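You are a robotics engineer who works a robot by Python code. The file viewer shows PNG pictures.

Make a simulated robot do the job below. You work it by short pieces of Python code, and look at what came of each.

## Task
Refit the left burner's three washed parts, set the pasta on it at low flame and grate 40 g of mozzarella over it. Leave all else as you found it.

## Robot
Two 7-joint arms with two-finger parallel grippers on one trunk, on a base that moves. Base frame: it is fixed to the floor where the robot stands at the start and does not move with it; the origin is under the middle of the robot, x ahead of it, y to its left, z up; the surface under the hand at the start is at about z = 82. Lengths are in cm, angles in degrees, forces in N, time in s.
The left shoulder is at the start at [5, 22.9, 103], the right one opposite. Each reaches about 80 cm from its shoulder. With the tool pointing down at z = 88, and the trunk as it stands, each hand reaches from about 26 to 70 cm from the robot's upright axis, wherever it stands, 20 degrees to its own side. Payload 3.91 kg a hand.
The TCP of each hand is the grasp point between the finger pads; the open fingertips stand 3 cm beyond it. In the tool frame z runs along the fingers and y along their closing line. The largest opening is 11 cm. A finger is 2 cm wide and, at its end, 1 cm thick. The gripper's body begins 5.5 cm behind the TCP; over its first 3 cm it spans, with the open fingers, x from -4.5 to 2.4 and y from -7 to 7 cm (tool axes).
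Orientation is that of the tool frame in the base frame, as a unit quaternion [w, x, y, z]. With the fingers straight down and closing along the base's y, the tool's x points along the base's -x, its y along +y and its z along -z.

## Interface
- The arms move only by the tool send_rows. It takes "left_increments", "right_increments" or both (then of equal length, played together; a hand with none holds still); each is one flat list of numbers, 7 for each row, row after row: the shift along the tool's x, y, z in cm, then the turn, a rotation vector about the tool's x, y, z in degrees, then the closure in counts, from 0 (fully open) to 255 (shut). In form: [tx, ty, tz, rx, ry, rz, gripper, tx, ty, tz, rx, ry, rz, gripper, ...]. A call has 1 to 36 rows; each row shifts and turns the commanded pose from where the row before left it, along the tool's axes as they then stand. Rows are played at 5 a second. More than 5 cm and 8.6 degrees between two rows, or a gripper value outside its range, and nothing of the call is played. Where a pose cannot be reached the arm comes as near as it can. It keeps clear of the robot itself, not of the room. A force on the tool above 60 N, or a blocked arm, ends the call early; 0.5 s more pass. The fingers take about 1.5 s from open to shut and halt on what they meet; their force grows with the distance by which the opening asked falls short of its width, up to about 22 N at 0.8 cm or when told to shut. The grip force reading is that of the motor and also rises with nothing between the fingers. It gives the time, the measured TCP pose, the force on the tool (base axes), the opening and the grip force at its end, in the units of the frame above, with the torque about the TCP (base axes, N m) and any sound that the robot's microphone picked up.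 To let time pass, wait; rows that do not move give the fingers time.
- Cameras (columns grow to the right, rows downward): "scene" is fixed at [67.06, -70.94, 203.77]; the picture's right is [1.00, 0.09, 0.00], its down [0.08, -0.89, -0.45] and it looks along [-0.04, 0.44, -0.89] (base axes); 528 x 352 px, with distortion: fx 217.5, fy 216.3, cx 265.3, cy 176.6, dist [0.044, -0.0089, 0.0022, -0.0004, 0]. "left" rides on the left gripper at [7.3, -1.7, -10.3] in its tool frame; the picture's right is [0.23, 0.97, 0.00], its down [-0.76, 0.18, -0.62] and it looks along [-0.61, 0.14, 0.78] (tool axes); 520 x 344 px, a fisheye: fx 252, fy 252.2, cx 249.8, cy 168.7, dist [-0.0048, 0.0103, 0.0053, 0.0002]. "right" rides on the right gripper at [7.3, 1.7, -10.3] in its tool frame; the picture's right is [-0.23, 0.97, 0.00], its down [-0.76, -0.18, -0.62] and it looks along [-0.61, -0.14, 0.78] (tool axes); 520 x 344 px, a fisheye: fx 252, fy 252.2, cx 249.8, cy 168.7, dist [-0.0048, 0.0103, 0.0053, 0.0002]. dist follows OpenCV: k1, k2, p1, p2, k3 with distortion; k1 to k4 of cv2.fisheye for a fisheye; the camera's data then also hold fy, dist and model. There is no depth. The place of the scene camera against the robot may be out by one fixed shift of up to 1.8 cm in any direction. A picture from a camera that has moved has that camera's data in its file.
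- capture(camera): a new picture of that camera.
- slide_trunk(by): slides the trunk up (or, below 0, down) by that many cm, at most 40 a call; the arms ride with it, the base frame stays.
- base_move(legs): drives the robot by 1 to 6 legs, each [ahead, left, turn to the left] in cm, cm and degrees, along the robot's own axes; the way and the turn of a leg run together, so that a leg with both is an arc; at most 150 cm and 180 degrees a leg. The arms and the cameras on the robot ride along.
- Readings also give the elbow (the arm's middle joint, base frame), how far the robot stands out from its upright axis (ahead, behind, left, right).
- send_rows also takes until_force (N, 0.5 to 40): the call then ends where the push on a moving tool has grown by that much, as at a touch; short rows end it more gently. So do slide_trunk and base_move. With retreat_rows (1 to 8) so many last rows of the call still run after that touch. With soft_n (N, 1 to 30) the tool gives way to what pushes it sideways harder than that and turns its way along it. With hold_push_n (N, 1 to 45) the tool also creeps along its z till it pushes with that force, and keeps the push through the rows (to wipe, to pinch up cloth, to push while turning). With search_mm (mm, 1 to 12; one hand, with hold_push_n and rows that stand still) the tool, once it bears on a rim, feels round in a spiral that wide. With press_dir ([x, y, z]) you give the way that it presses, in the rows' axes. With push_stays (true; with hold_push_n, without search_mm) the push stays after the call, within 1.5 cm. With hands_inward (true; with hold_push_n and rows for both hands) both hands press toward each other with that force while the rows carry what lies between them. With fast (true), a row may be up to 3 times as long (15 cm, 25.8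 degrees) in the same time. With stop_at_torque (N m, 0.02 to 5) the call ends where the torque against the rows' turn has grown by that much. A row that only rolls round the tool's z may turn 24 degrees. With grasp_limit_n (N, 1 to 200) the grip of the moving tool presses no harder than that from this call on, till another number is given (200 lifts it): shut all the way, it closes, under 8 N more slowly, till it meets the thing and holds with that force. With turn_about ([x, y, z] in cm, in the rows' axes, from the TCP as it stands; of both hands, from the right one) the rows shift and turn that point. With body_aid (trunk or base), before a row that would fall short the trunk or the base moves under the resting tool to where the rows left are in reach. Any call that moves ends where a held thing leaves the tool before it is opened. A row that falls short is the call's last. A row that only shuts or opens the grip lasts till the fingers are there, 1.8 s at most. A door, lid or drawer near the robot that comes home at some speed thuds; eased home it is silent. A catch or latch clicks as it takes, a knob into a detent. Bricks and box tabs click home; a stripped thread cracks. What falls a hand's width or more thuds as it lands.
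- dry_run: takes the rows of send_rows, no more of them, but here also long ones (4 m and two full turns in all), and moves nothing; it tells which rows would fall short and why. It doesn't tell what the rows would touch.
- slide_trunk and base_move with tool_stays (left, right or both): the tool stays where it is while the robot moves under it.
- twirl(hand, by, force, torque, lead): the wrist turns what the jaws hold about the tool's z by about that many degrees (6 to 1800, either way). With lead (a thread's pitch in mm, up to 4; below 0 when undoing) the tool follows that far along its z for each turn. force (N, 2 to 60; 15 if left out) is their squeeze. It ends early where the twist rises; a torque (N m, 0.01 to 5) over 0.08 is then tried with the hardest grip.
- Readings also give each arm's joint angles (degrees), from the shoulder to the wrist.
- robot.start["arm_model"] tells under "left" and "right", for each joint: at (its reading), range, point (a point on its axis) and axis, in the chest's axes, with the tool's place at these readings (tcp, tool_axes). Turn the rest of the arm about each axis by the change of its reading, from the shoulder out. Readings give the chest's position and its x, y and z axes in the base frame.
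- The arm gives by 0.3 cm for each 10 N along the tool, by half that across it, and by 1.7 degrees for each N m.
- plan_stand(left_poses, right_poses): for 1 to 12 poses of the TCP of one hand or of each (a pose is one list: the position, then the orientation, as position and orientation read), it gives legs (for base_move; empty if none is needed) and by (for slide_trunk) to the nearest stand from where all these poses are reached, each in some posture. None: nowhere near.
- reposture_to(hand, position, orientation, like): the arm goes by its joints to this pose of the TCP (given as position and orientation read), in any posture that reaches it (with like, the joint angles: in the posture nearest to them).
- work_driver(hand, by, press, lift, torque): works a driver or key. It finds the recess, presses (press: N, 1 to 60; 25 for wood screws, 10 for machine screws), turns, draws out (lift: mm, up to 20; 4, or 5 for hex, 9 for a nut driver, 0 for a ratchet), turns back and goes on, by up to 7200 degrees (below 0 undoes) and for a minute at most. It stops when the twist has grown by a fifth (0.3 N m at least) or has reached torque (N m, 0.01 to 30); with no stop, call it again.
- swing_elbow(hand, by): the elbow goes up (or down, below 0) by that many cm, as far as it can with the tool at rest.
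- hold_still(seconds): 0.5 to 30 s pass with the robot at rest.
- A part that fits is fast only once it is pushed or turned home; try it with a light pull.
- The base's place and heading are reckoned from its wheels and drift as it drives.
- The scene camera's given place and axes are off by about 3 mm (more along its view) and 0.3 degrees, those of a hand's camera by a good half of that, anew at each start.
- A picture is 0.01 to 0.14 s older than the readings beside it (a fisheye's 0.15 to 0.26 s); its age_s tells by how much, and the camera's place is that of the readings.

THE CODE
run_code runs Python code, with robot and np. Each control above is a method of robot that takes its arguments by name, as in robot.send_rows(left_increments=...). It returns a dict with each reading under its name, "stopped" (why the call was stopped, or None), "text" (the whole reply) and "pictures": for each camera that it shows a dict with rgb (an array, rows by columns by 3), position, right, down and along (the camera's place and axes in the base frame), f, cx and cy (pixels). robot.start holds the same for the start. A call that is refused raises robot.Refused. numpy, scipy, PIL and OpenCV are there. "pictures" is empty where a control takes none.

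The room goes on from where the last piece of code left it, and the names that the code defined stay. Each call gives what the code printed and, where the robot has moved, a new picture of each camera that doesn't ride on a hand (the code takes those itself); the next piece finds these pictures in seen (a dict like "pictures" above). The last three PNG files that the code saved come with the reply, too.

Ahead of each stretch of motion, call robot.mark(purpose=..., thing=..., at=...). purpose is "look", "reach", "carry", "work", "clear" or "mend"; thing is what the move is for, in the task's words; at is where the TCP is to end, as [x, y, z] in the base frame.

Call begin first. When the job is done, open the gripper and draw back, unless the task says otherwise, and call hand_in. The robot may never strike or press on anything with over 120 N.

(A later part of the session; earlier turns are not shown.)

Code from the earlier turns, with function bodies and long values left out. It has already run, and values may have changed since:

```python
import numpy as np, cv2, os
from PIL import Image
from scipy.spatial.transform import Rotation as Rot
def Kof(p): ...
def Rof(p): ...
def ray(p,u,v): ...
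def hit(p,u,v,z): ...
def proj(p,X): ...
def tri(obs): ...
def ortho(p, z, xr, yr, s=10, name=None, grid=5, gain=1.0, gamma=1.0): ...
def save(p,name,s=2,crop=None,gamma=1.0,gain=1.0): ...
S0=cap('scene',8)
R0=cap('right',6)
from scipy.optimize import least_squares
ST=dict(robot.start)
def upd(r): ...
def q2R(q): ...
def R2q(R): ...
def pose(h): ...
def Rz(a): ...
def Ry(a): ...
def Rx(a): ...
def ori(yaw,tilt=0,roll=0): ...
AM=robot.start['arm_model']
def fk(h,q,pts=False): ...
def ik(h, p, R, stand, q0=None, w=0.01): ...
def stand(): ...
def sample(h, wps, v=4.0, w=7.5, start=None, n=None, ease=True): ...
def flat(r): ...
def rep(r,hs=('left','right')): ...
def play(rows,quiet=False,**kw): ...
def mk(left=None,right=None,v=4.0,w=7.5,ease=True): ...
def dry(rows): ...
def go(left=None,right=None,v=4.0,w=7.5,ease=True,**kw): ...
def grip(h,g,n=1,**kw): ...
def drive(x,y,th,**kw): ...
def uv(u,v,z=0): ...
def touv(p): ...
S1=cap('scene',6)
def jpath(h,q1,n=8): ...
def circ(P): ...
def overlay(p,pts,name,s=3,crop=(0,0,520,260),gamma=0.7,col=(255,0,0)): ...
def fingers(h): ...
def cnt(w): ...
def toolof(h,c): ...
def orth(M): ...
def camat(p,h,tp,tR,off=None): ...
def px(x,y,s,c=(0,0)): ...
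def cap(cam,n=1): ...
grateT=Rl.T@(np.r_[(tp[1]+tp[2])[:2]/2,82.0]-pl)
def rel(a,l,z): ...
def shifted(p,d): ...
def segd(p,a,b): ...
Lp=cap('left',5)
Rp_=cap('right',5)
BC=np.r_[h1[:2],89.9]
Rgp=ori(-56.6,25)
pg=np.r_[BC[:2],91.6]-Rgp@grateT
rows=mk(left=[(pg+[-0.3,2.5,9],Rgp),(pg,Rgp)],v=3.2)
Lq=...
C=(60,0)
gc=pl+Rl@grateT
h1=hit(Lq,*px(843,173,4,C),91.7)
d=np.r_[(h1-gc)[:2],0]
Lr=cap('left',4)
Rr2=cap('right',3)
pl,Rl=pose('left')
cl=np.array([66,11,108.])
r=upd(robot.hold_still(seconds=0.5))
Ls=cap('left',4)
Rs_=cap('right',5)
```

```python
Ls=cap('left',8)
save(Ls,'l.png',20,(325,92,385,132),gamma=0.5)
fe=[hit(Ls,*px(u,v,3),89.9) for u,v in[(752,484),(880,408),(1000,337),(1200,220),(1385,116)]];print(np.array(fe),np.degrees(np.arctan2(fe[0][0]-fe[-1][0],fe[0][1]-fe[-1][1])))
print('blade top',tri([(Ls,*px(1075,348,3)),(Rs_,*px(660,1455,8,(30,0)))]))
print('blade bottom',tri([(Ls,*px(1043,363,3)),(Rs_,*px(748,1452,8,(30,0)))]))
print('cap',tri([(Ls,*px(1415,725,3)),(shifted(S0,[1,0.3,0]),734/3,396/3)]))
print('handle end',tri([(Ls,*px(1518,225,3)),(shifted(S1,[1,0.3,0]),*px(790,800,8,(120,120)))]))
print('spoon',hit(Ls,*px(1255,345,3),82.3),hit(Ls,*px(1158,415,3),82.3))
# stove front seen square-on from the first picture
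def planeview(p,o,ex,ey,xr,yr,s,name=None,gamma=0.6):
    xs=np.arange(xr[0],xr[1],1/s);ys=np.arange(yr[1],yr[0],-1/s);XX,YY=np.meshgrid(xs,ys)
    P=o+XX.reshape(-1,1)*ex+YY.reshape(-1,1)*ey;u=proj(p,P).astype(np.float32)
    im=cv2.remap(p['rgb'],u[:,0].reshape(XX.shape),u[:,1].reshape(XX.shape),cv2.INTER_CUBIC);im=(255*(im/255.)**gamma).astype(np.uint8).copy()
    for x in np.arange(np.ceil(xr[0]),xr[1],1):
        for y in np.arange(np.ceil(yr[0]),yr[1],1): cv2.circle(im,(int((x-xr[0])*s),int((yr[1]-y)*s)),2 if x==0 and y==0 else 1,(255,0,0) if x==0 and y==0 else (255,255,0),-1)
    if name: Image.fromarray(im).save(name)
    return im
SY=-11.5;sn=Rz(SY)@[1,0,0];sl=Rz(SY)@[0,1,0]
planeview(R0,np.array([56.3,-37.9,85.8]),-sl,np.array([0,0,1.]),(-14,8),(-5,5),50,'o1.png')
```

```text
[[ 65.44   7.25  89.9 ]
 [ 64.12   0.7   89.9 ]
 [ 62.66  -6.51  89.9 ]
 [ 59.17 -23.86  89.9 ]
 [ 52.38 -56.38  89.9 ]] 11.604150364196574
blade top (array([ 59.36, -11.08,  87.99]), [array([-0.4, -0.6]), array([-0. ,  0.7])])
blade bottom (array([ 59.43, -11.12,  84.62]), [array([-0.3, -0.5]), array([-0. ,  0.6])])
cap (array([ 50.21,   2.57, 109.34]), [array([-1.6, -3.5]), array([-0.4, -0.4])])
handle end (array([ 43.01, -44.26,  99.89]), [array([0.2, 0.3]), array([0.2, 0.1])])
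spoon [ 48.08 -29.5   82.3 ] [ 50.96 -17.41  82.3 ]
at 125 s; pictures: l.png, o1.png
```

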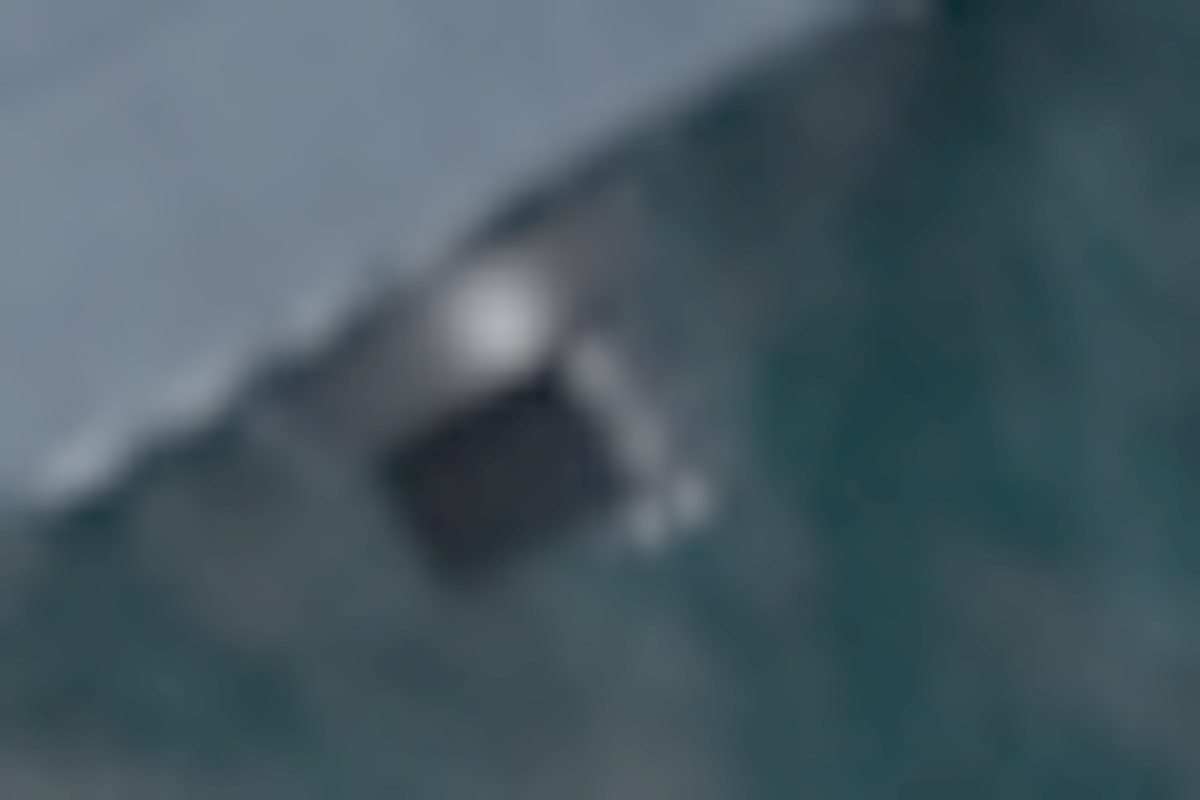

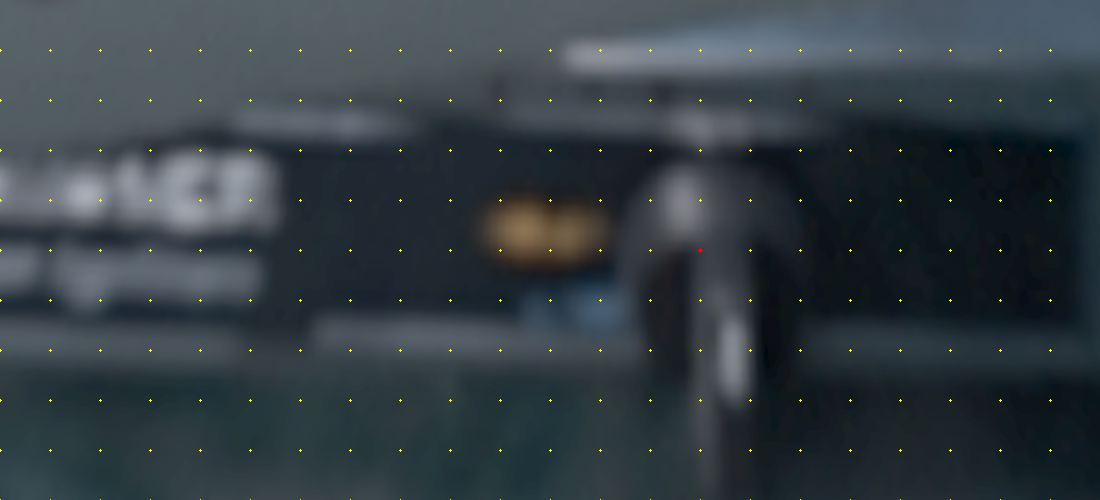

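```python
KN=np.array([59.4,-11.1,86.25])
Rk0=ori(SY+11,62);pk=KN-Rk0[:,2]*(2.45+5.5)
print(pk,ik('right',pk,Rk0,stand(),q0=np.array(ST['right_joint angles'])))
rows=mk(right=[(np.array([53,-21,103.]),ori(0,55),cnt(5)),(pk,Rk0,cnt(3.2))],v=3.5)
r=dry(rows)
robot.mark(purpose='reach',thing="left burner's knob",at=flat(KN-Rk0[:,2]*2.3))
if 'fall short' not in r['text']:
    r=play(rows);r=upd(robot.hold_still(seconds=0.5))
    Rt_=cap('right',8);save(Rt_,'r.png',3,(0,0,520,260),gamma=0.55)
    planeview(Rt_,KN+sn*2.7,-sl,np.array([0,0,1.]),(-9,9),(-5,5),70,'o1.png',gamma=0.5)
```

```text
[ 52.38 -11.04  89.98] (array([  97.26,    0.24, -139.04,  123.56, -164.  ,   90.52,  142.25]), np.float64(0.005609991518993202), np.float64(0.017333043161011183), array([ 44.98, -29.78, 120.34]))
13 rows: every row is in reach
t 128.7 stopped None base [12.7, -2.69, -9.1] chest z 117.9
right [ 52.4  -10.83  90.16] z [ 0.88 -0.01 -0.47] y [-0.01 -1.   -0.  ] F [0.3, -0.2, 0.8] T [-0.01, -0.01, 0.02] w 3.17 0.0 
   q [97.5, 0.1, -138.6, 123.4, -163.7, 90.5, 142.1] el [44.98, -29.88, 120.38]
right joints allow a turn about the tool's z of: [30.0, -320.0]
stops so far: 1
at 129 s; pictures: scene, r.png, o1.png
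```

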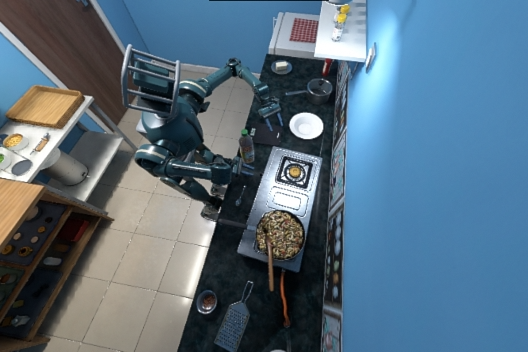

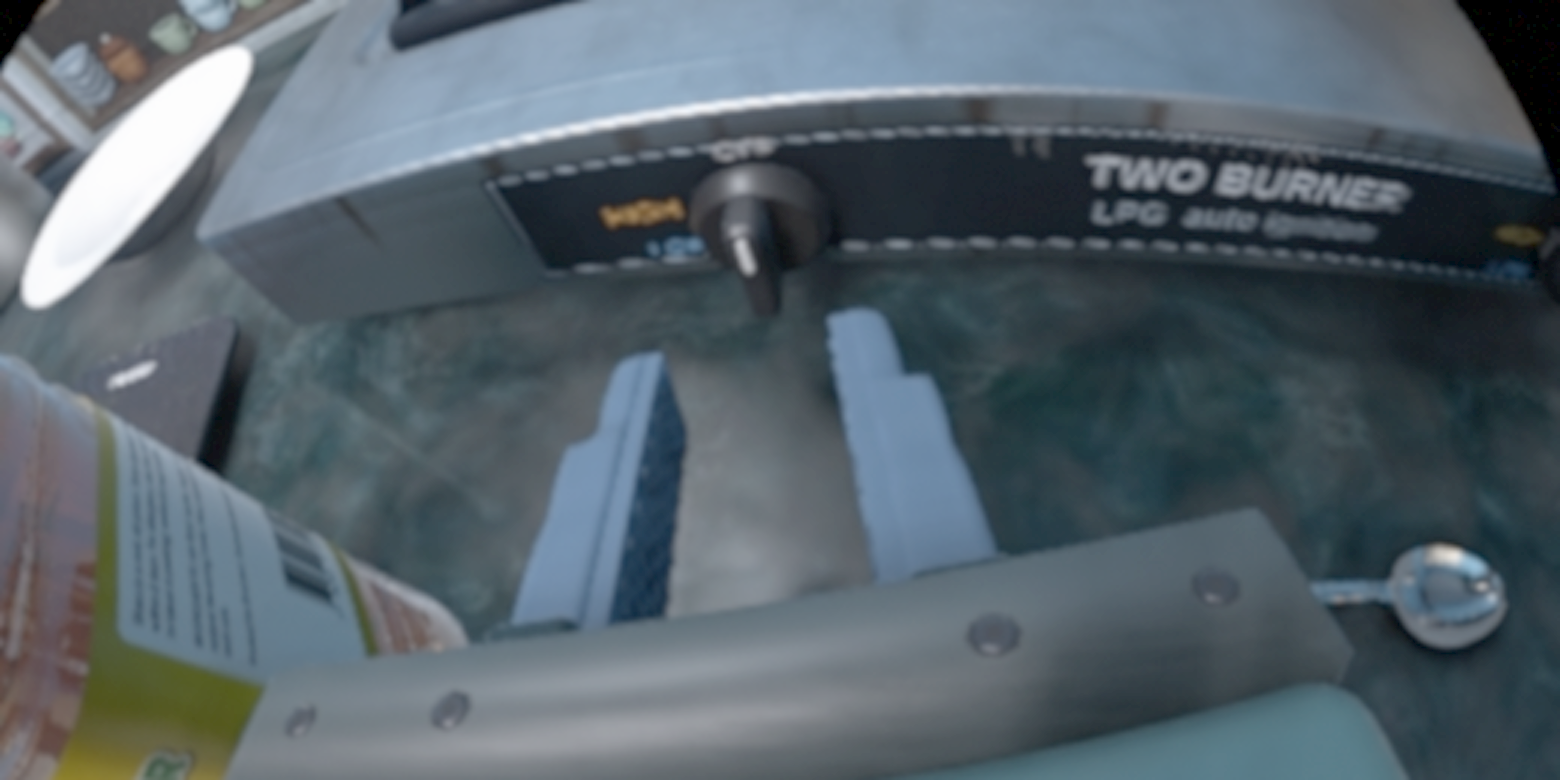

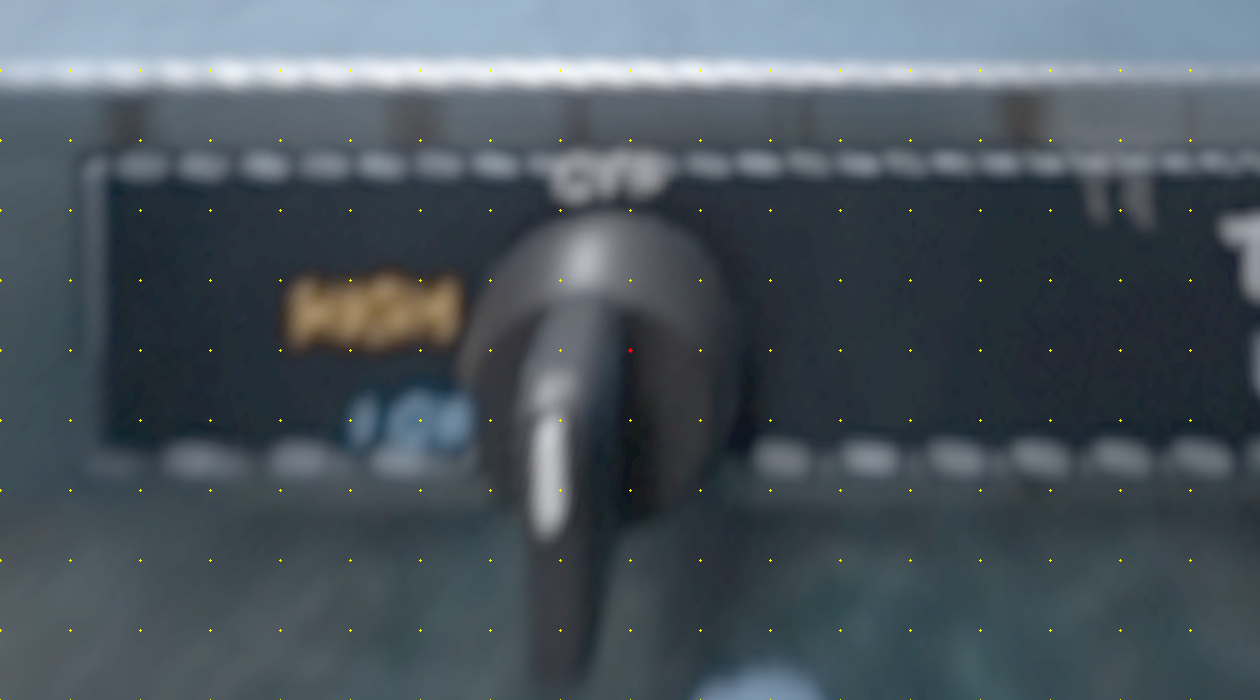

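```python
save(Rt_,'r.png',14,(190,35,300,125),gamma=0.5)
fe=[hit(Rt_,*px(u,v,3),89.9) for u,v in[(205,238),(480,155),(745,107),(1000,92),(1300,118)]];print([ (np.round([(p-KN)@sn,(p-KN)@sl],2)) for p in fe])
print('top of blade',tri([(Rt_,*px(740,240,3)),(Ls,*px(672,510,20,(325,92))),(Rs_,*px(660,1455,8,(30,0)))]))
print('bottom of blade',tri([(Rt_,*px(768,313,3)),(Ls,*px(468,590,20,(325,92))),(Rs_,*px(748,1452,8,(30,0)))]))
print('root top',tri([(Rt_,*px(742,197,3)),(Ls,*px(585,340,20,(325,92)))]))
def knobpts(K,th=0,r1=1.85,r2=1.7,a1=2.6,a2=1.5):
    P=[];Q=Rot.from_rotvec(-sn*np.radians(th)).as_matrix();ez=np.array([0,0,1.])
    for t in np.radians(np.arange(0,360,15)):
        P+=[K+sn*a1+r1*(np.cos(t)*ez+np.sin(t)*sl),K+sn*a2+r2*(np.cos(t)*ez+np.sin(t)*sl)]
    for z in np.linspace(-1.7,1.7,5):
        for s in(-.4,.4): P.append(K+Q@(z*ez+s*sl))
    return np.array(P)
overlay(Rt_,knobpts(KN),'r2.png',12,(200,35,300,125),gamma=0.5)
overlay(Ls,knobpts(KN),'l.png',20,(325,92,385,132),gamma=0.5)
```

```text
[array([ 2.79, 19.8 ]), array([2.84, 7.47]), array([2.96, 0.01]), array([ 3.  , -6.17]), array([  2.74, -14.04])]
top of blade (array([ 59.33, -10.93,  88.05]), [array([1.5, 1.7]), array([-0.7, -1.4]), array([-0.8,  1. ])])
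bottom of blade (array([ 59.45, -11.06,  84.83]), [array([1.7, 1.8]), array([-0.6, -1.1]), array([-0.9,  0.5])])
root top (array([ 60.62, -11.06,  88.39]), [array([-0.3,  0.5]), array([ 0.1, -0.3])])
at 129 s; pictures: r.png, r2.png, l.png
```

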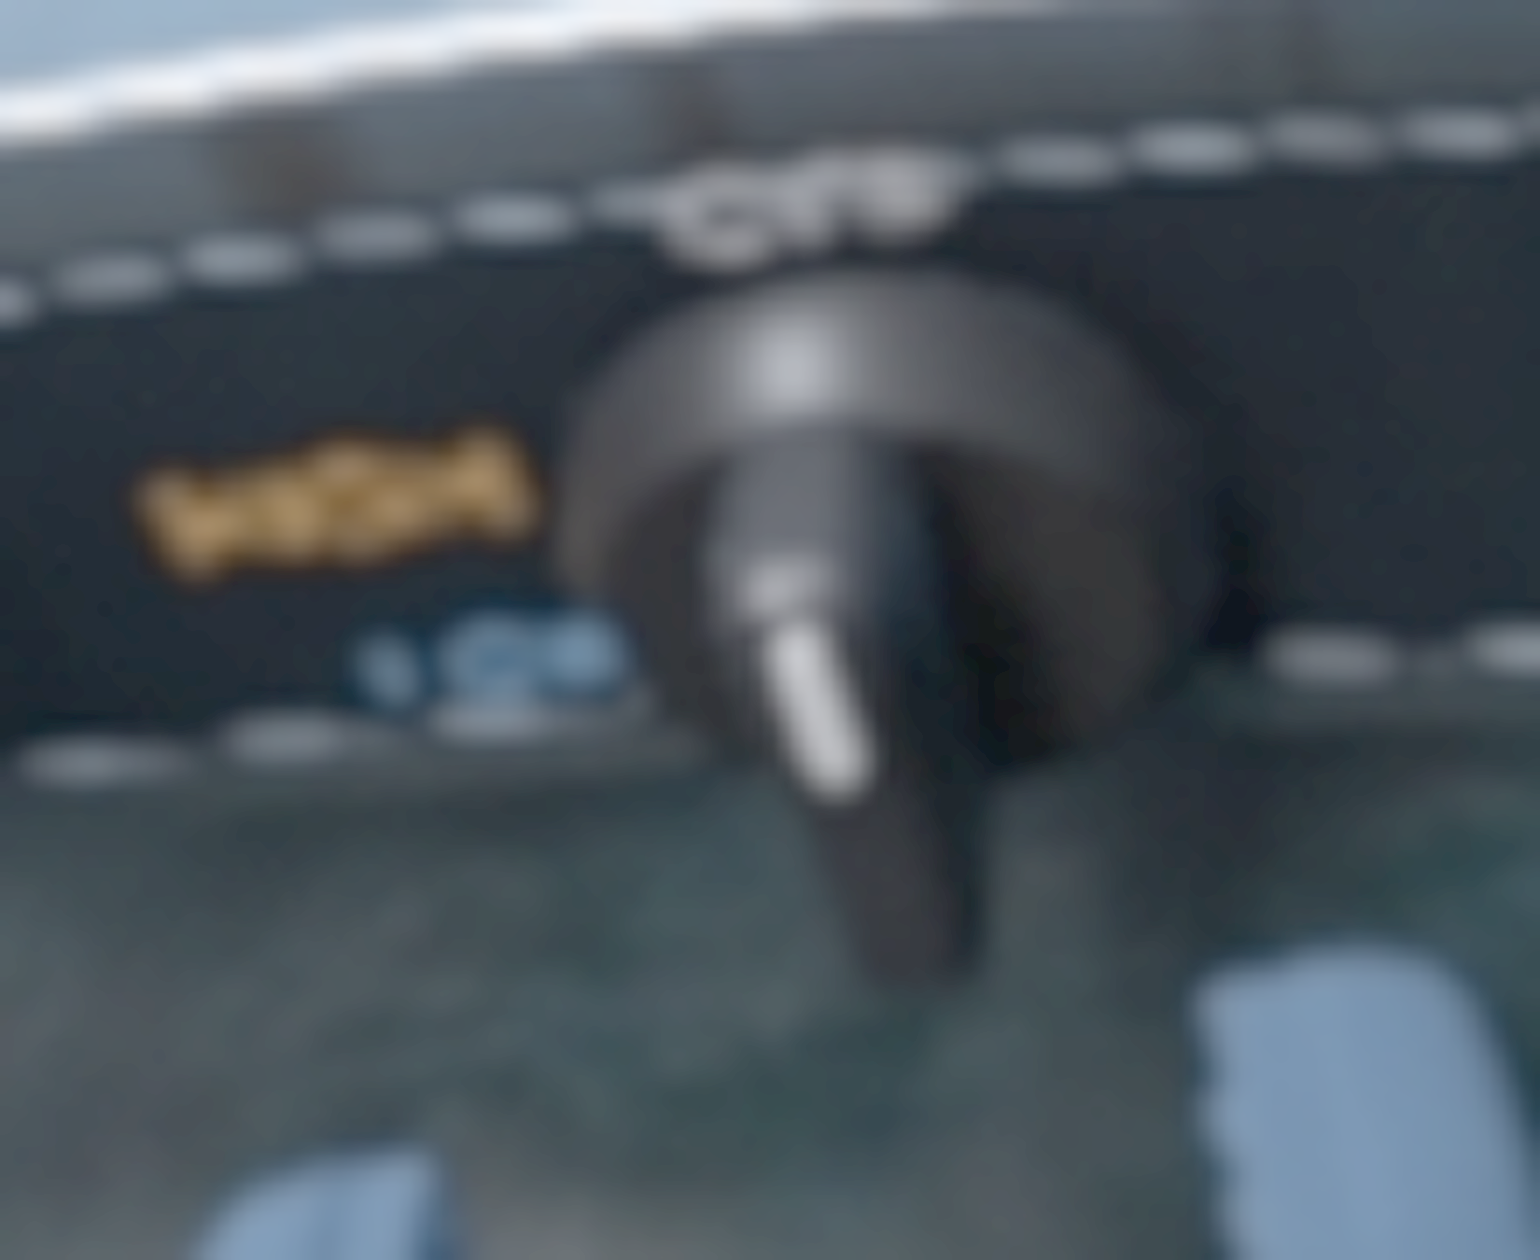

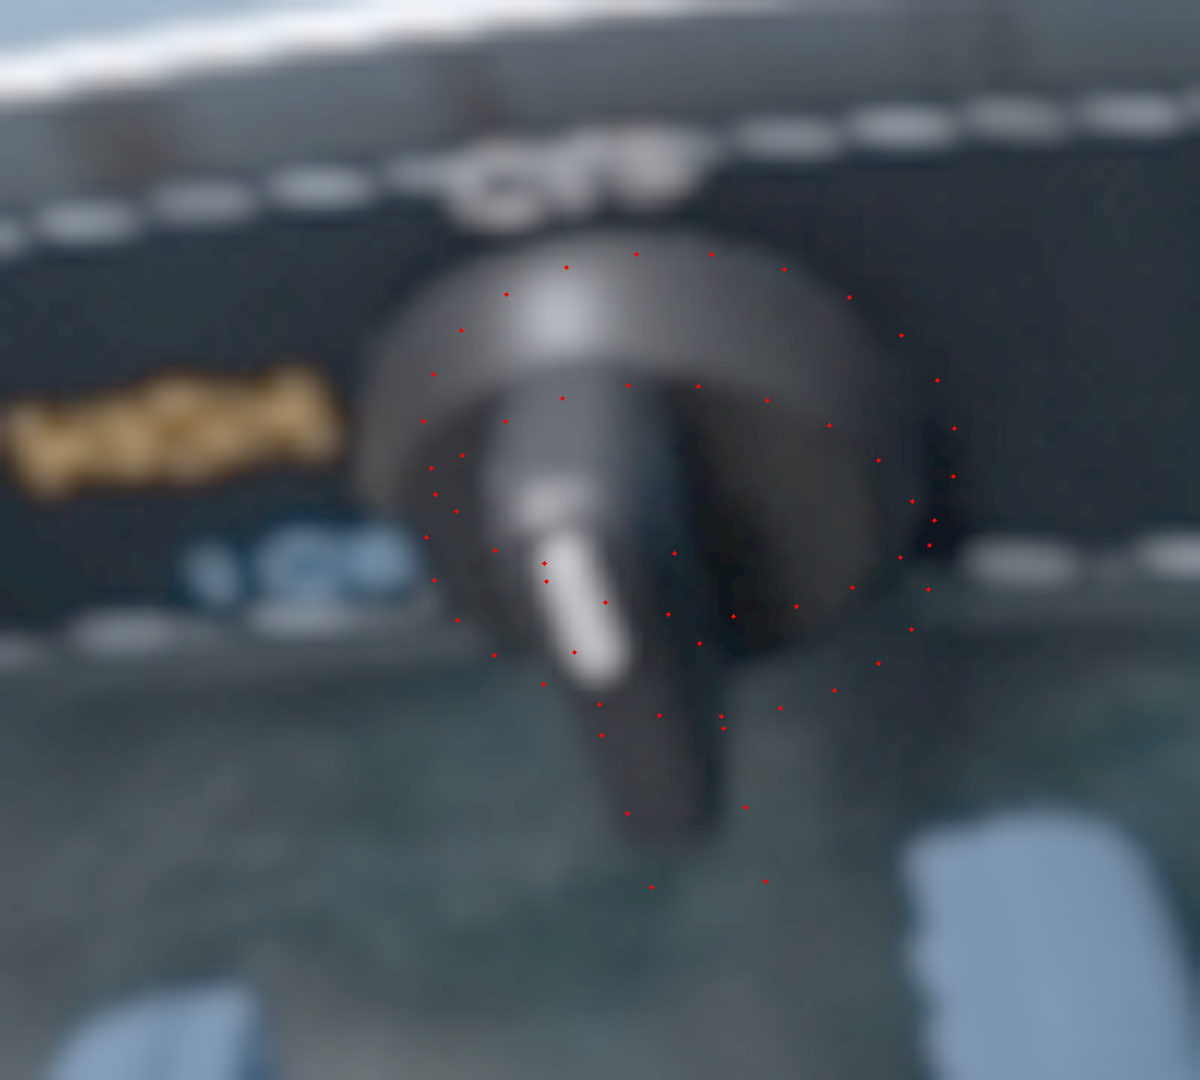

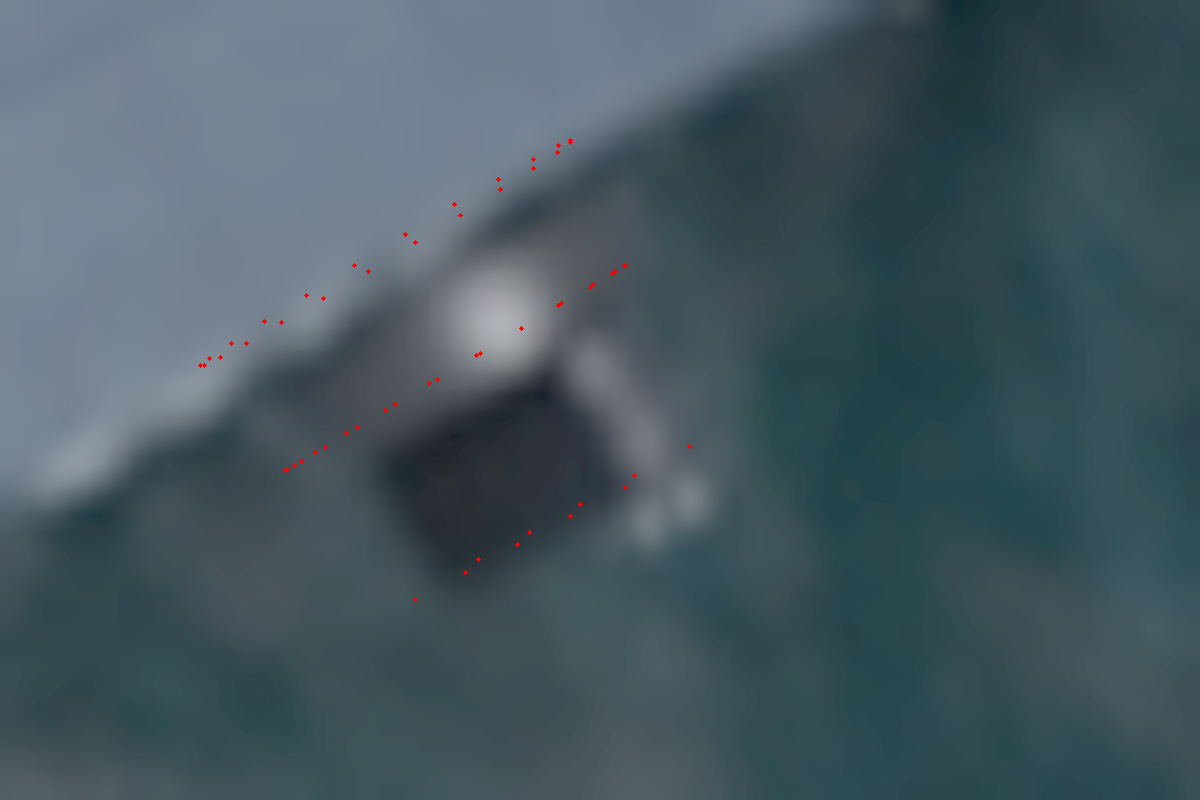

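```python
for u,v in[(130,508),(350,503),(600,489),(800,484)]:
    p=hit(Rs_,*px(u,v,3),89.9);print('Rs edge',np.round([(p-KN)@sn,(p-KN)@sl],2))
print('FL corner',tri([(Rs_,*px(130,508,3)),(Rt_,*px(200,238,3))]))
print('blade top',tri([(Rt_,*px(790,600,14,(190,35))),(Rs_,*px(658,1455,8,(30,0)))]))
print('blade bottom',tri([(Rt_,*px(915,990,14,(190,35))),(Rs_,*px(748,1455,8,(30,0)))]))
print('root',tri([(Rt_,*px(800,425,14,(190,35))),(Rs_,*px(655,1400,8,(30,0)))]))
K2=np.array([59.55,-10.85,86.45])
overlay(Rt_,knobpts(K2,a1=2.45,a2=1.4,r1=1.9),'r2.png',12,(200,35,300,125),gamma=0.5)
overlay(Rs_,knobpts(K2,a1=2.45,a2=1.4,r1=1.9),'r.png',24,(95,155,140,195),gamma=0.5)
```

```text
Rs edge [ 2.9  19.71]
Rs edge [ 2.41 -2.61]
Rs edge [  2.51 -17.97]
Rs edge [  2.36 -27.62]
FL corner (array([66.2 ,  7.94, 89.85]), [array([-0.5,  0.2]), array([1.1, 0.2])])
blade top (array([ 59.57, -10.95,  88.07]), [array([1.7, 1.4]), array([-0.8, -0.3])])
blade bottom (array([ 59.59, -10.95,  84.58]), [array([1.5, 1.3]), array([-0.7, -0.4])])
root (array([ 60.78, -11.17,  88.15]), [array([1.8, 1.4]), array([-0.9, -0.4])])
at 129 s; pictures: r2.png, r.png
```

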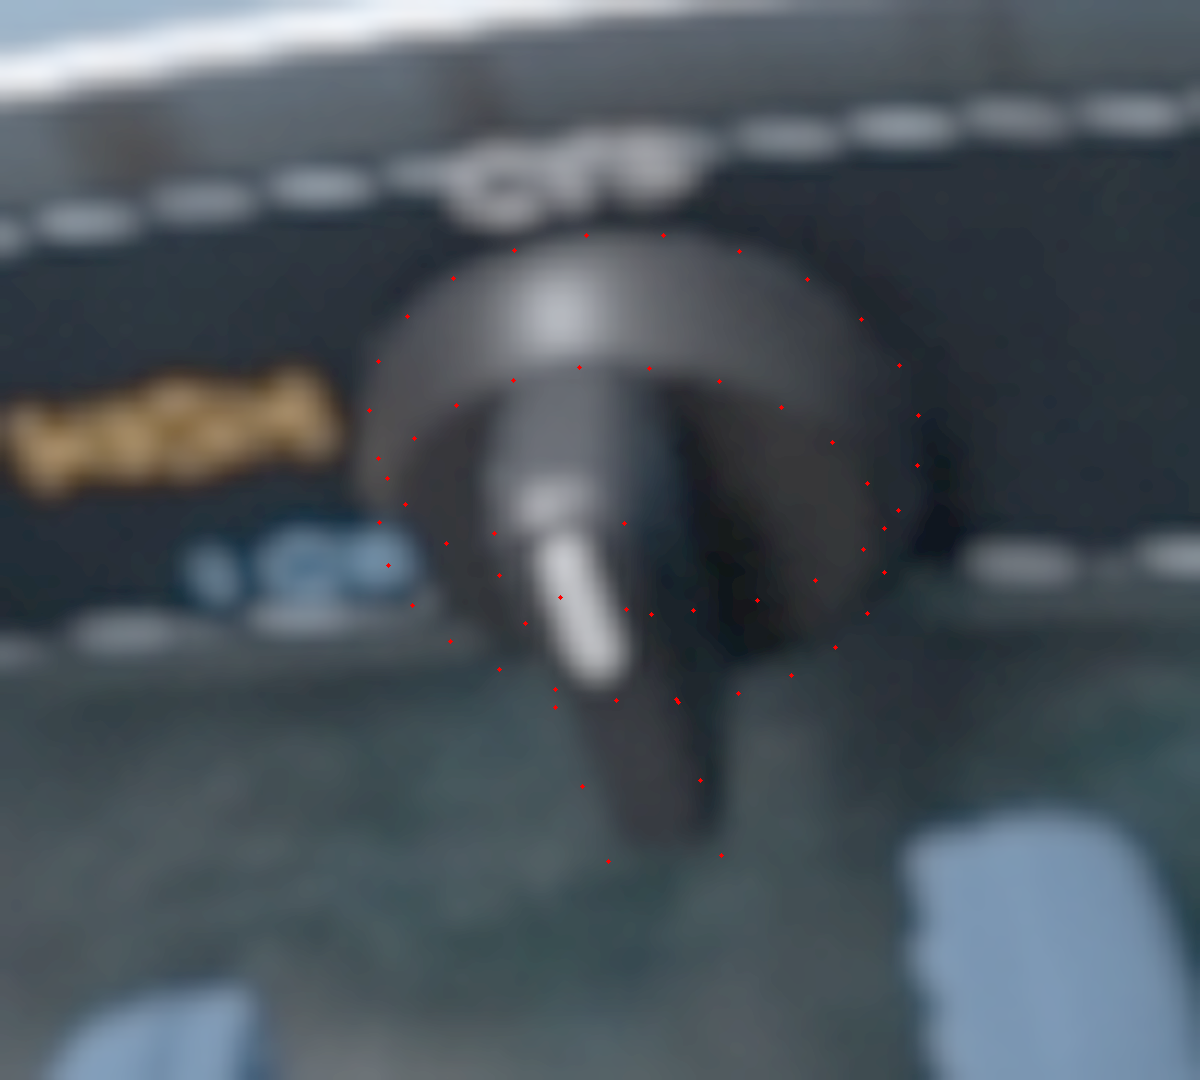

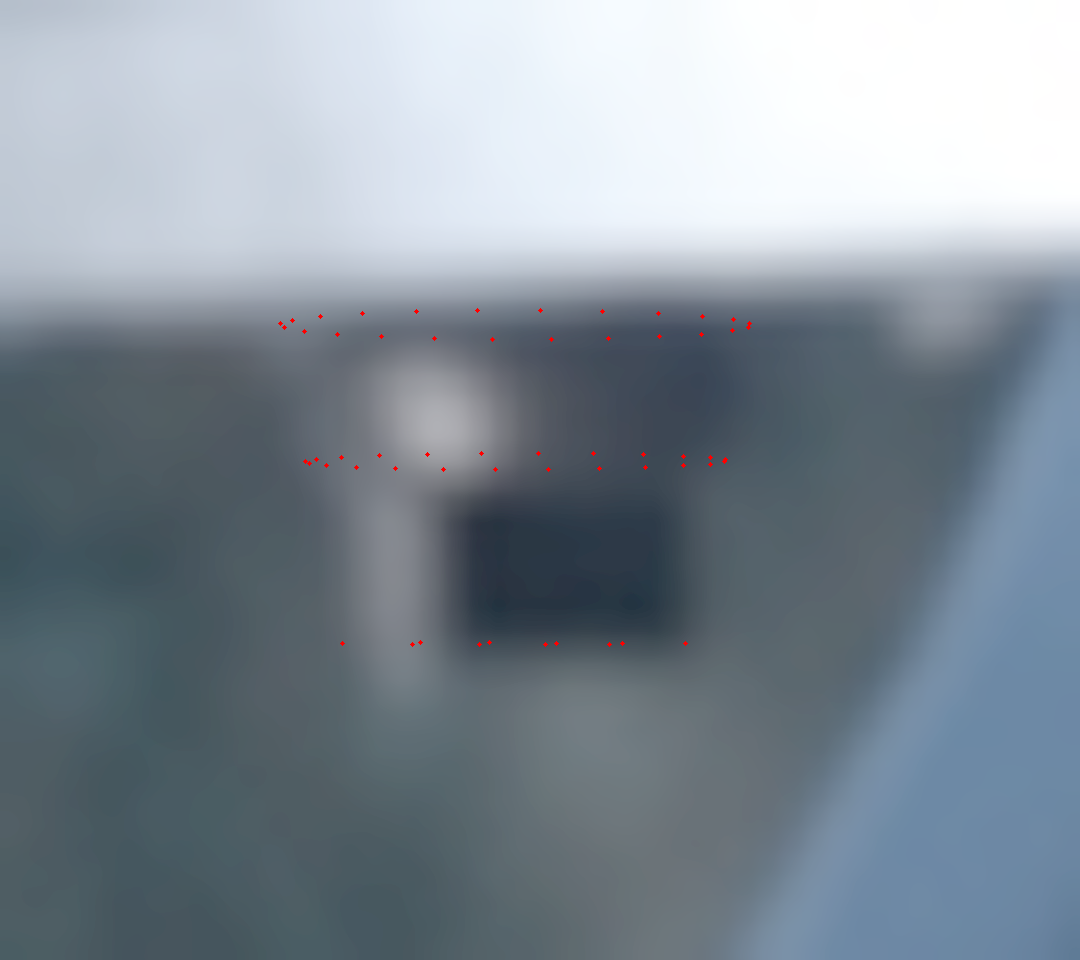

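```python
KN=np.array([59.55,-10.87,86.5])
BT=np.array([49.9,2.9])
for P,pts in((Rt_,[(465,640),(400,590),(300,512),(200,455),(100,400),(5,357)]),(Lp,None)):
    if pts is None: continue
    for u,v in pts:
        d=ray(P,*px(u,v,3));o=P['position'];t=(BT-o[:2])@d[:2]/(d[:2]@d[:2]);X=o+t*d;print(X,np.linalg.norm(X[:2]-BT))
for u,v in[(1150,635),(1290,700),(1380,762),(1085,765),(1170,850)]:
    d=ray(Lp,*px(u,v,4,(60,0)));o=Lp['position'];t=(BT-o[:2])@d[:2]/(d[:2]@d[:2]);X=o+t*d;print('Lp',X,np.linalg.norm(X[:2]-BT))
def boxpts(x,y,z,n=5): return np.array([[a,b,c] for a in np.linspace(*x,n) for b in np.linspace(*y,n) for c in np.linspace(*z,n)])
BODY=boxpts((-4.5,2.4),(-7,7),(-9.5,-5.5));BACK=boxpts((-4.5,3),(-4.5,4.5),(-21,-9.5));CAMB={h:boxpts((5.5,9.1),(s*1.7-1.8,s*1.7+1.8),(-13,-9.5),3) for h,s in(('right',1),('left',-1))}
def kori(phi,al,be):
    # roll about the finger axis so that the closing line stays square to the blade
    R=ori(SY+be,90-al);n=Rot.from_rotvec(-sn*np.radians(phi)).apply(-sl);b=np.cross(n,sn);b=Rot.from_rotvec(-sn*np.radians(phi)).apply([0,0,1.])
    y=np.cross(R[:,2],b);y/=np.linalg.norm(y);return np.c_[np.cross(y,R[:,2]),y,R[:,2]]
def kpose(phi,al,be,face=1.2,t=0.8):
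    R=kori(phi,al,be);mis=np.arcsin(abs(R[:,1]@sn));w=t*np.cos(mis)+0.75*np.sin(mis)
    tips=np.array([[x,y,3] for x in(-.9,.9) for y in(-w/2-.7,w/2+.7)]);piv=np.array([0,0,2.6])
    deep=((tips-piv)@R.T@sn).max()
    return KN+sn*(face-deep)-R@piv,R,face-deep,np.degrees(mis)
PH=[0,15,30,45,60,75,90,105,120,135];AL=[26,26,27,27,27,25,23,23,23,23];BE=[6,8,10,11,12,12,12,11,10,10]
for ph,al,be in zip(PH,AL,BE):
    p,R,a,mis=kpose(ph,al,be);W=np.vstack([BODY,BACK,CAMB['right']])@R.T+p
    print(ph,p,'pivot a %.2f mis %.0f low %.2f bottle %.2f'%(a,mis,W[:,2].min(),np.linalg.norm(W[:,:2]-BT,axis=1).min()),W[W[:,2].argmin()])
```

```text
[53.4   1.14 79.97] 3.9133998338855838
[53.8   0.75 84.23] 4.454855086092226
[54.19  0.34 89.1 ] 4.992288010994495
[54.14  0.39 92.39] 4.922371555589977
[54.03  0.51 95.08] 4.774021436859983
[53.82  0.74 97.2 ] 4.477473156538759
Lp [51.52 -0.55 81.41] 3.8127603530790126
Lp [51.58 -0.66 95.53] 3.9326201787665105
Lp [ 51.27  -0.16 102.42] 3.3582469660020315
Lp [49.22  7.18 83.03] 4.334543544577815
Lp [49.23  7.6  94.12] 4.746942718461865
0 [ 57.55 -10.71  87.64] pivot a 0.33 mis 6 low 86.01 bottle 5.82 [51.34 -3.08 86.01]
15 [ 57.42 -10.77  87.64] pivot a 0.20 mis 15 low 84.41 bottle 5.79 [50.07 -4.84 84.41]
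30 [ 57.36 -10.83  87.68] pivot a 0.12 mis 22 low 83.51 bottle 6.32 [49.16 -6.97 83.51]
45 [ 57.37 -10.88  87.68] pivot a 0.14 mis 27 low 82.93 bottle 7.08 [48.79 -9.05 82.93]
60 [ 57.43 -10.93  87.68] pivot a 0.20 mis 29 low 82.76 bottle 6.13 [ 48.75 -11.13  82.76]
75 [ 57.41 -10.94  87.6 ] pivot a 0.22 mis 27 low 82.61 bottle 5.25 [ 49.04 -13.03  82.61]
90 [ 57.35 -10.93  87.52] pivot a 0.20 mis 23 low 82.90 bottle 4.96 [ 49.45 -14.9   82.9 ]
105 [ 57.35 -10.89  87.52] pivot a 0.19 mis 20 low 82.94 bottle 4.18 [49.44 -9.66 82.94]
120 [ 57.38 -10.85  87.52] pivot a 0.22 mis 16 low 82.89 bottle 4.01 [ 49.42 -11.45  82.89]
135 [ 57.44 -10.86  87.52] pivot a 0.29 mis 10 low 83.35 bottle 4.89 [ 49.62 -13.43  83.35]
at 129 s; pictures: none, as the robot has not moved
```

```python
AL=[26,26,27,27,27.5,26.5,24,24,24,24];BE=[6,8,10,11,12,13.5,14.5,16,16,15]
def kp(ph,push=0.):
    p,R,a,mis=kpose(ph,np.interp(ph,PH,AL),np.interp(ph,PH,BE));return p+sn*push,R
p0,R0k=kp(0,-0.1)
rows=mk(right=[(p0-R0k[:,2]*2,R0k,cnt(2.2)),(p0,R0k)],v=1.2)
allr=sample('right',[(p0,R0k)]+[kp(ph) for ph in range(15,136,15)])
dry({'right':allr})
r=play(rows,until_force=3.5)
r=upd(robot.hold_still(seconds=0.5));rep(r,['right'])
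Ru=cap('right',4);overlay(Ru,np.vstack([knobpts(KN,a1=2.4,a2=1.2,r1=1.9)]),'r.png',8,(170,60,340,190),gamma=0.5)
```

```text
22 rows: right hand would fall short: row 13, 14, 16 (row 13: joint 3, 5 at its end (1 is at the shoulder); short by 0.2 cm and 7.0 degrees; another posture of the arm reaches the last pose; with body_aid the robot looks for a place from which the rows are in reach)
t 131.8 stopped None base [12.7, -2.69, -9.1] chest z 118.07
right [ 57.33 -10.64  87.43] z [ 0.89 -0.08 -0.45] y [-0.09 -1.    0.  ] F [-0.9, 0.0, 0.8] T [0.01, 0.02, 0.0] w 2.21 0.1 
   q [92.9, -1.6, -139.0, 110.0, -162.9, 85.9, 141.1] el [44.95, -29.01, 118.13]
right joints allow a turn about the tool's z of: [30.0, -320.0]
stops so far: 1
t 132.3 stopped None base [12.7, -2.69, -9.1] chest z 118.06
right [ 57.33 -10.64  87.43] z [ 0.89 -0.08 -0.45] y [-0.09 -1.    0.  ] F [-1.4, 1.3, 0.7] T [0.04, -0.02, 0.01] w 2.2 0.0 
   q [92.9, -1.5, -139.1, 110.0, -162.9, 85.9, 141.0] el [45.12, -28.67, 118.09]
stops so far: 1
at 132 s; pictures: scene, r.png
```

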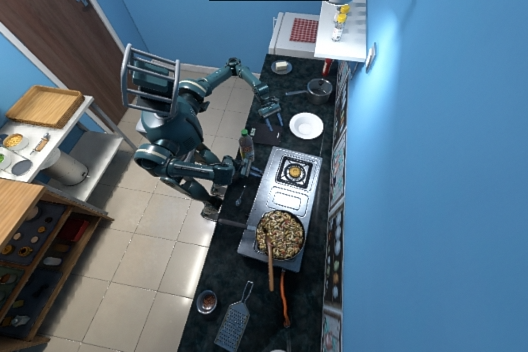

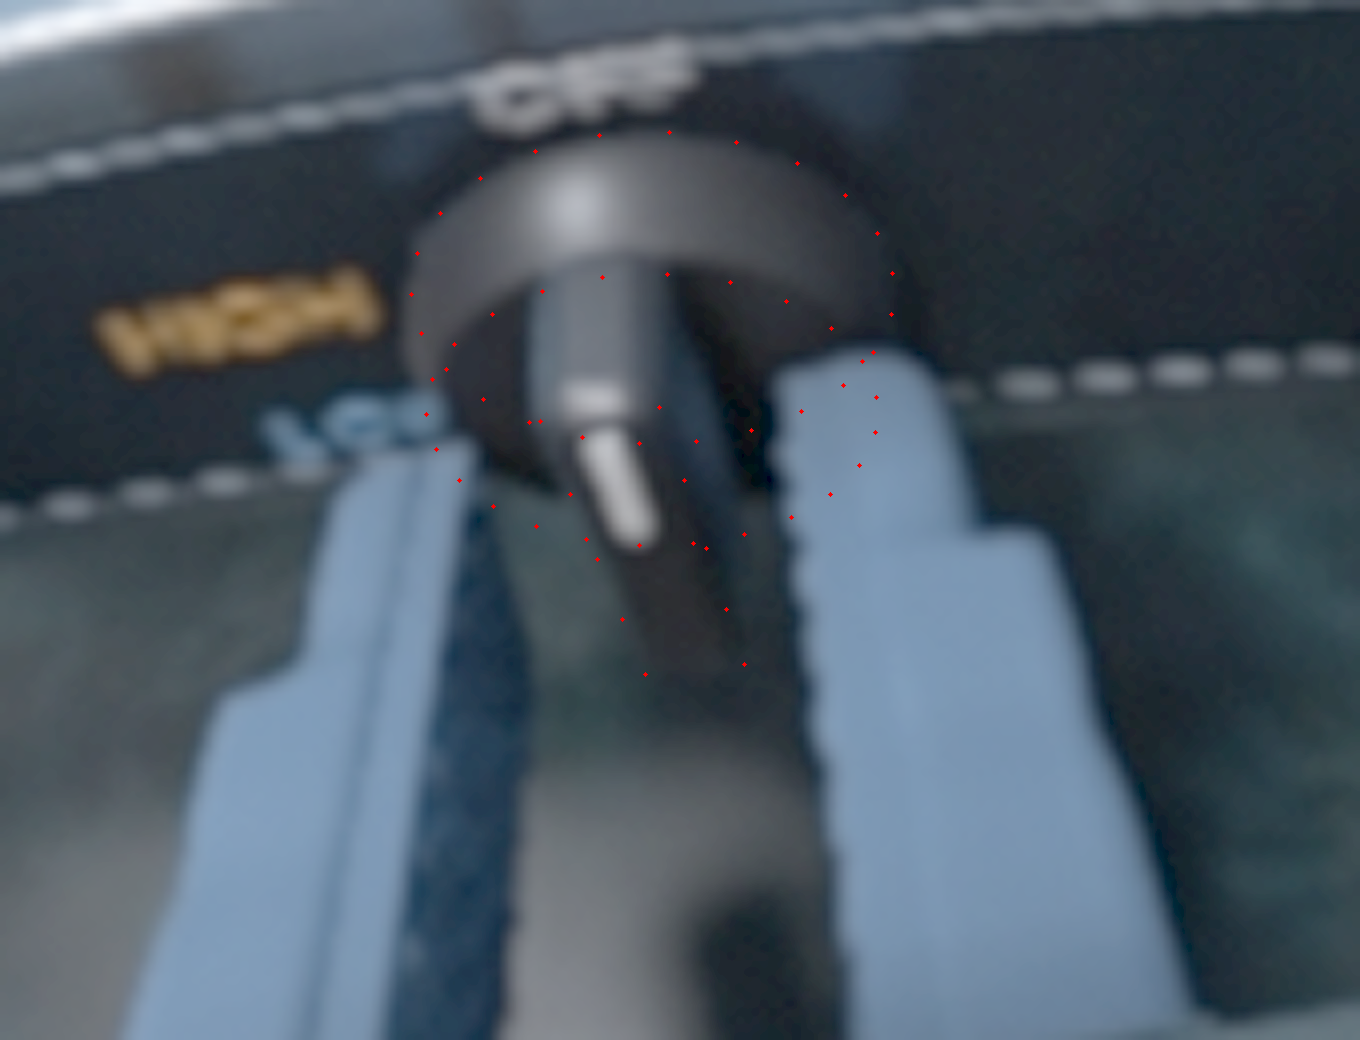

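```python
def ikz(h,p,R,st,ez,q0):
    C=Rz(st[2]);o=np.array([st[0],st[1],st[3]]);pc=C.T@(np.array(p)-o);Rc=C.T@R
    def f(q):
        a,b,P=fk(h,q,True);return np.r_[a-pc,Rot.from_matrix(b@Rc.T).as_rotvec()*30,0.3*(P[3][2]+st[3]-ez)]
    s=least_squares(f,q0);return s.x,fk(h,s.x,True)[2][3]@C.T+o
for ez in(118,113,109,105):
    q=np.array(ST['right_joint angles'])
    for ph in(0,45,90,130):
        q,el=ikz('right',*kp(ph),stand(),ez,q);print(ez,ph,q.round(0),el.round(1),round(np.linalg.norm(el-[43,-44.3,99.9]),1))
```

```text
118 0 [  93.   -1. -138.  110. -163.   86.  140.] [ 45.1 -29.  118. ] 23.8
118 45 [  93.    3. -138.  112. -168.   83.   92.] [ 44.8 -31.1 118. ] 22.5
118 90 [  93.    2. -142.  112. -174.   83.   55.] [ 44.8 -31.  118. ] 22.5
118 130 [  93.    3. -142.  112. -175.   82.   15.] [ 44.7 -31.4 118. ] 22.3
113 0 [  83.    8. -128.  110. -172.   89.  127.] [ 43.8 -33.6 113. ] 16.9
113 45 [  83.   12. -128.  112. -176.   85.   78.] [ 43.3 -35.6 113. ] 15.7
113 90 [  83.   12. -130.  112. -182.   83.   41.] [ 43.1 -36.  113. ] 15.5
113 130 [  83.   13. -130.  112. -182.   82.    0.] [ 43.  -36.4 113. ] 15.3
109 0 [  75.   13. -119.  110. -179.   90.  117.] [ 42.1 -36.1 109. ] 12.3
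109 45 [  74.   17. -119.  112. -181.   85.   68.] [ 41.4 -38.  109. ] 11.2
109 90 [  74.   18. -121.  112. -187.   83.   30.] [ 41.1 -38.7 109. ] 10.9
109 130 [  74.   19. -121.  112. -188.   81.  -10.] [ 40.9 -39.  109. ] 10.7
105 0 [  66.   17. -110.  110. -185.   90.  107.] [ 39.8 -37.7 105. ] 8.9
105 45 [  65.   21. -109.  112. -187.   84.   58.] [ 39.  -39.5 105. ] 8.1
105 90 [  65.   23. -111.  112. -192.   81.   20.] [ 38.5 -40.4 105. ] 7.9
105 130 [  65.   23. -110.  112. -192.   80.  -21.] [ 38.3 -40.6 105. ] 7.8
at 132 s; pictures: none, as the robot has not moved
```

```python
rg=np.array(AM['right']['range'])
s0=stand()
for nm,d in[('now',(0,0,0,0)),('trunk+8',(0,0,0,8)),('trunk-8',(0,0,0,-8)),('back6',(-6,0,0,0)),('back12',(-12,0,0,0)),('right8',(0,-8,0,0)),('right14',(0,-14,0,0)),('left8',(0,8,0,0)),('turn+12',(0,0,12,0)),('turn-12',(0,0,-12,0))]:
    st=tuple(np.array(s0)+d);out=[]
    for ez in(126,122,118,113):
        q=np.array(ST['right_joint angles']);m=99;ok=True
        for ph in(0,45,90,130):
            q,el=ikz('right',*kp(ph),st,ez,q);m=min(m,np.minimum(q-rg[:,0],rg[:,1]-q).min());ok&=abs(el[2]-ez)<1
        out.append((ez,round(float(m)) if ok else None,int(q[2]),int(q[4])))
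    print(nm,out)
```

```text
now [(126, -23, -167, -156), (122, -4, -151, -167), (118, -11, -141, -175), (113, -18, -130, -182)]
trunk+8 [(126, -38, -178, -156), (122, -10, -155, -174), (118, -21, -141, -184), (113, -30, -126, -194)]
trunk-8 [(126, -13, -157, -155), (122, 1, -145, -160), (118, -1, -138, -165), (113, -6, -128, -170)]
back6 [(126, -23, -169, -159), (122, -4, -151, -168), (118, -10, -139, -174), (113, -17, -126, -180)]
back12 [(126, None, -172, -160), (122, -8, -155, -166), (118, -8, -139, -172), (113, -14, -124, -178)]
right8 [(126, -26, -161, -142), (122, -3, -147, -155), (118, 0, -138, -163), (113, -9, -128, -172)]
right14 [(126, None, -158, -132), (122, -15, -147, -145), (118, -4, -137, -155), (113, -2, -128, -166)]
left8 [(126, -26, -173, -171), (122, -18, -155, -181), (118, -24, -144, -187), (113, -28, -130, -192)]
turn+12 [(126, -24, -171, -154), (122, -9, -156, -166), (118, -11, -145, -175), (113, -20, -133, -183)]
turn-12 [(126, -23, -163, -159), (122, -5, -148, -168), (118, -11, -139, -175), (113, -17, -128, -181)]
at 132 s; pictures: none, as the robot has not moved
```

```python
def best(st,f,phs=(0,45,90,130)):
    out=[]
    for ph in phs:
        q=np.array(ST['right_joint angles']);q[6]-=ph;b=(-99,)
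        for ez in np.arange(108,127,1.):
            q,el=ikz('right',*f(ph),st,ez,q);m=np.minimum(q-rg[:,0],rg[:,1]-q).min()
            if m>b[0] and abs(el[2]-ez)<0.5:b=(round(float(m),1),float(ez))
        out.append(b)
    return out
for nm,d in[('now',(0,0,0,0)),('trunk-8',(0,0,0,-8)),('trunk-12',(0,0,0,-12)),('right10',(-1,-10,0,0)),('right10 turn-10',(-1,-10,-10,0)),('right16 turn-10',(-1.6,-16,-10,0)),('r10 t-8',(-1,-10,0,-8))]:
    print(nm,best(tuple(np.array(s0)+d),kp))
print('steeper',best(s0,lambda ph:kpose(ph,31,np.interp(ph,PH,BE))[:2]))
```

```text
now [(4.2, 120.0), (0.6, 121.0), (-4.1, 122.0), (-4.3, 122.0)]
trunk-8 [(11.2, 118.0), (8.4, 120.0), (3.2, 121.0), (2.0, 121.0)]
trunk-12 [(15.7, 117.0), (12.8, 119.0), (7.0, 120.0), (5.8, 120.0)]
right10 [(7.6, 116.0), (7.4, 118.0), (4.9, 119.0), (5.1, 119.0)]
right10 turn-10 [(3.0, 113.0), (3.4, 115.0), (0.4, 117.0), (0.9, 117.0)]
right16 turn-10 [(-3.1, 109.0), (-1.1, 110.0), (-2.3, 112.0), (-2.1, 112.0)]
r10 t-8 [(13.5, 112.0), (13.2, 114.0), (10.7, 116.0), (10.7, 117.0)]
steeper [(6.6, 121.0), (3.7, 122.0), (0.7, 123.0), (-0.3, 123.0)]
at 132 s; pictures: none, as the robot has not moved
```

```python
robot.mark(purpose='reach',thing="left burner's knob",at=flat(p0))
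r=upd(robot.slide_trunk(by=-11,tool_stays='both'));rep(r)
r=upd(robot.hold_still(seconds=0.5));rep(r,['right'])
Rv=cap('right',4);overlay(Rv,knobpts(KN,a1=2.4,a2=1.4,r1=1.9,r2=1.6),'r.png',8,(170,60,340,190),gamma=0.5)
allr=sample('right',[kp(ph) for ph in range(0,136,15)]);r=dry({'right':allr})
```

```text
t 134.5 stopped None base [12.7, -2.69, -9.1] chest z 107.04
left [ 65.86  10.99 108.26] z [ 0.44 -0.56 -0.71] y [-0.79 -0.61 -0.  ] F [1.0, -0.4, 0.1] T [-0.01, 0.02, 0.01] w 5.99 0.0 
   q [93.6, 63.1, -66.7, 107.9, -82.9, 69.6, 4.0] el [41.0, 43.07, 108.68]
right [ 57.27 -10.72  87.46] z [ 0.89 -0.09 -0.44] y [-0.09 -1.    0.  ] F [-2.8, 0.3, 0.3] T [0.02, -0.01, -0.05] w 2.23 0.4 
   q [108.7, 4.1, -129.1, 121.8, -151.2, 85.3, 134.3] el [43.48, -31.49, 115.77]
stops so far: 1
t 135.0 stopped None base [12.7, -2.69, -9.1] chest z 107.07
right [ 57.27 -10.72  87.46] z [ 0.89 -0.08 -0.44] y [-0.09 -1.    0.  ] F [-2.5, -0.9, 0.8] T [-0.02, -0.02, -0.07] w 2.23 0.6 
   q [108.7, 4.1, -129.1, 121.8, -151.2, 85.3, 134.3] el [43.48, -31.49, 115.77]
stops so far: 1
21 rows: every row is in reach
at 135 s; pictures: scene, r.png
```

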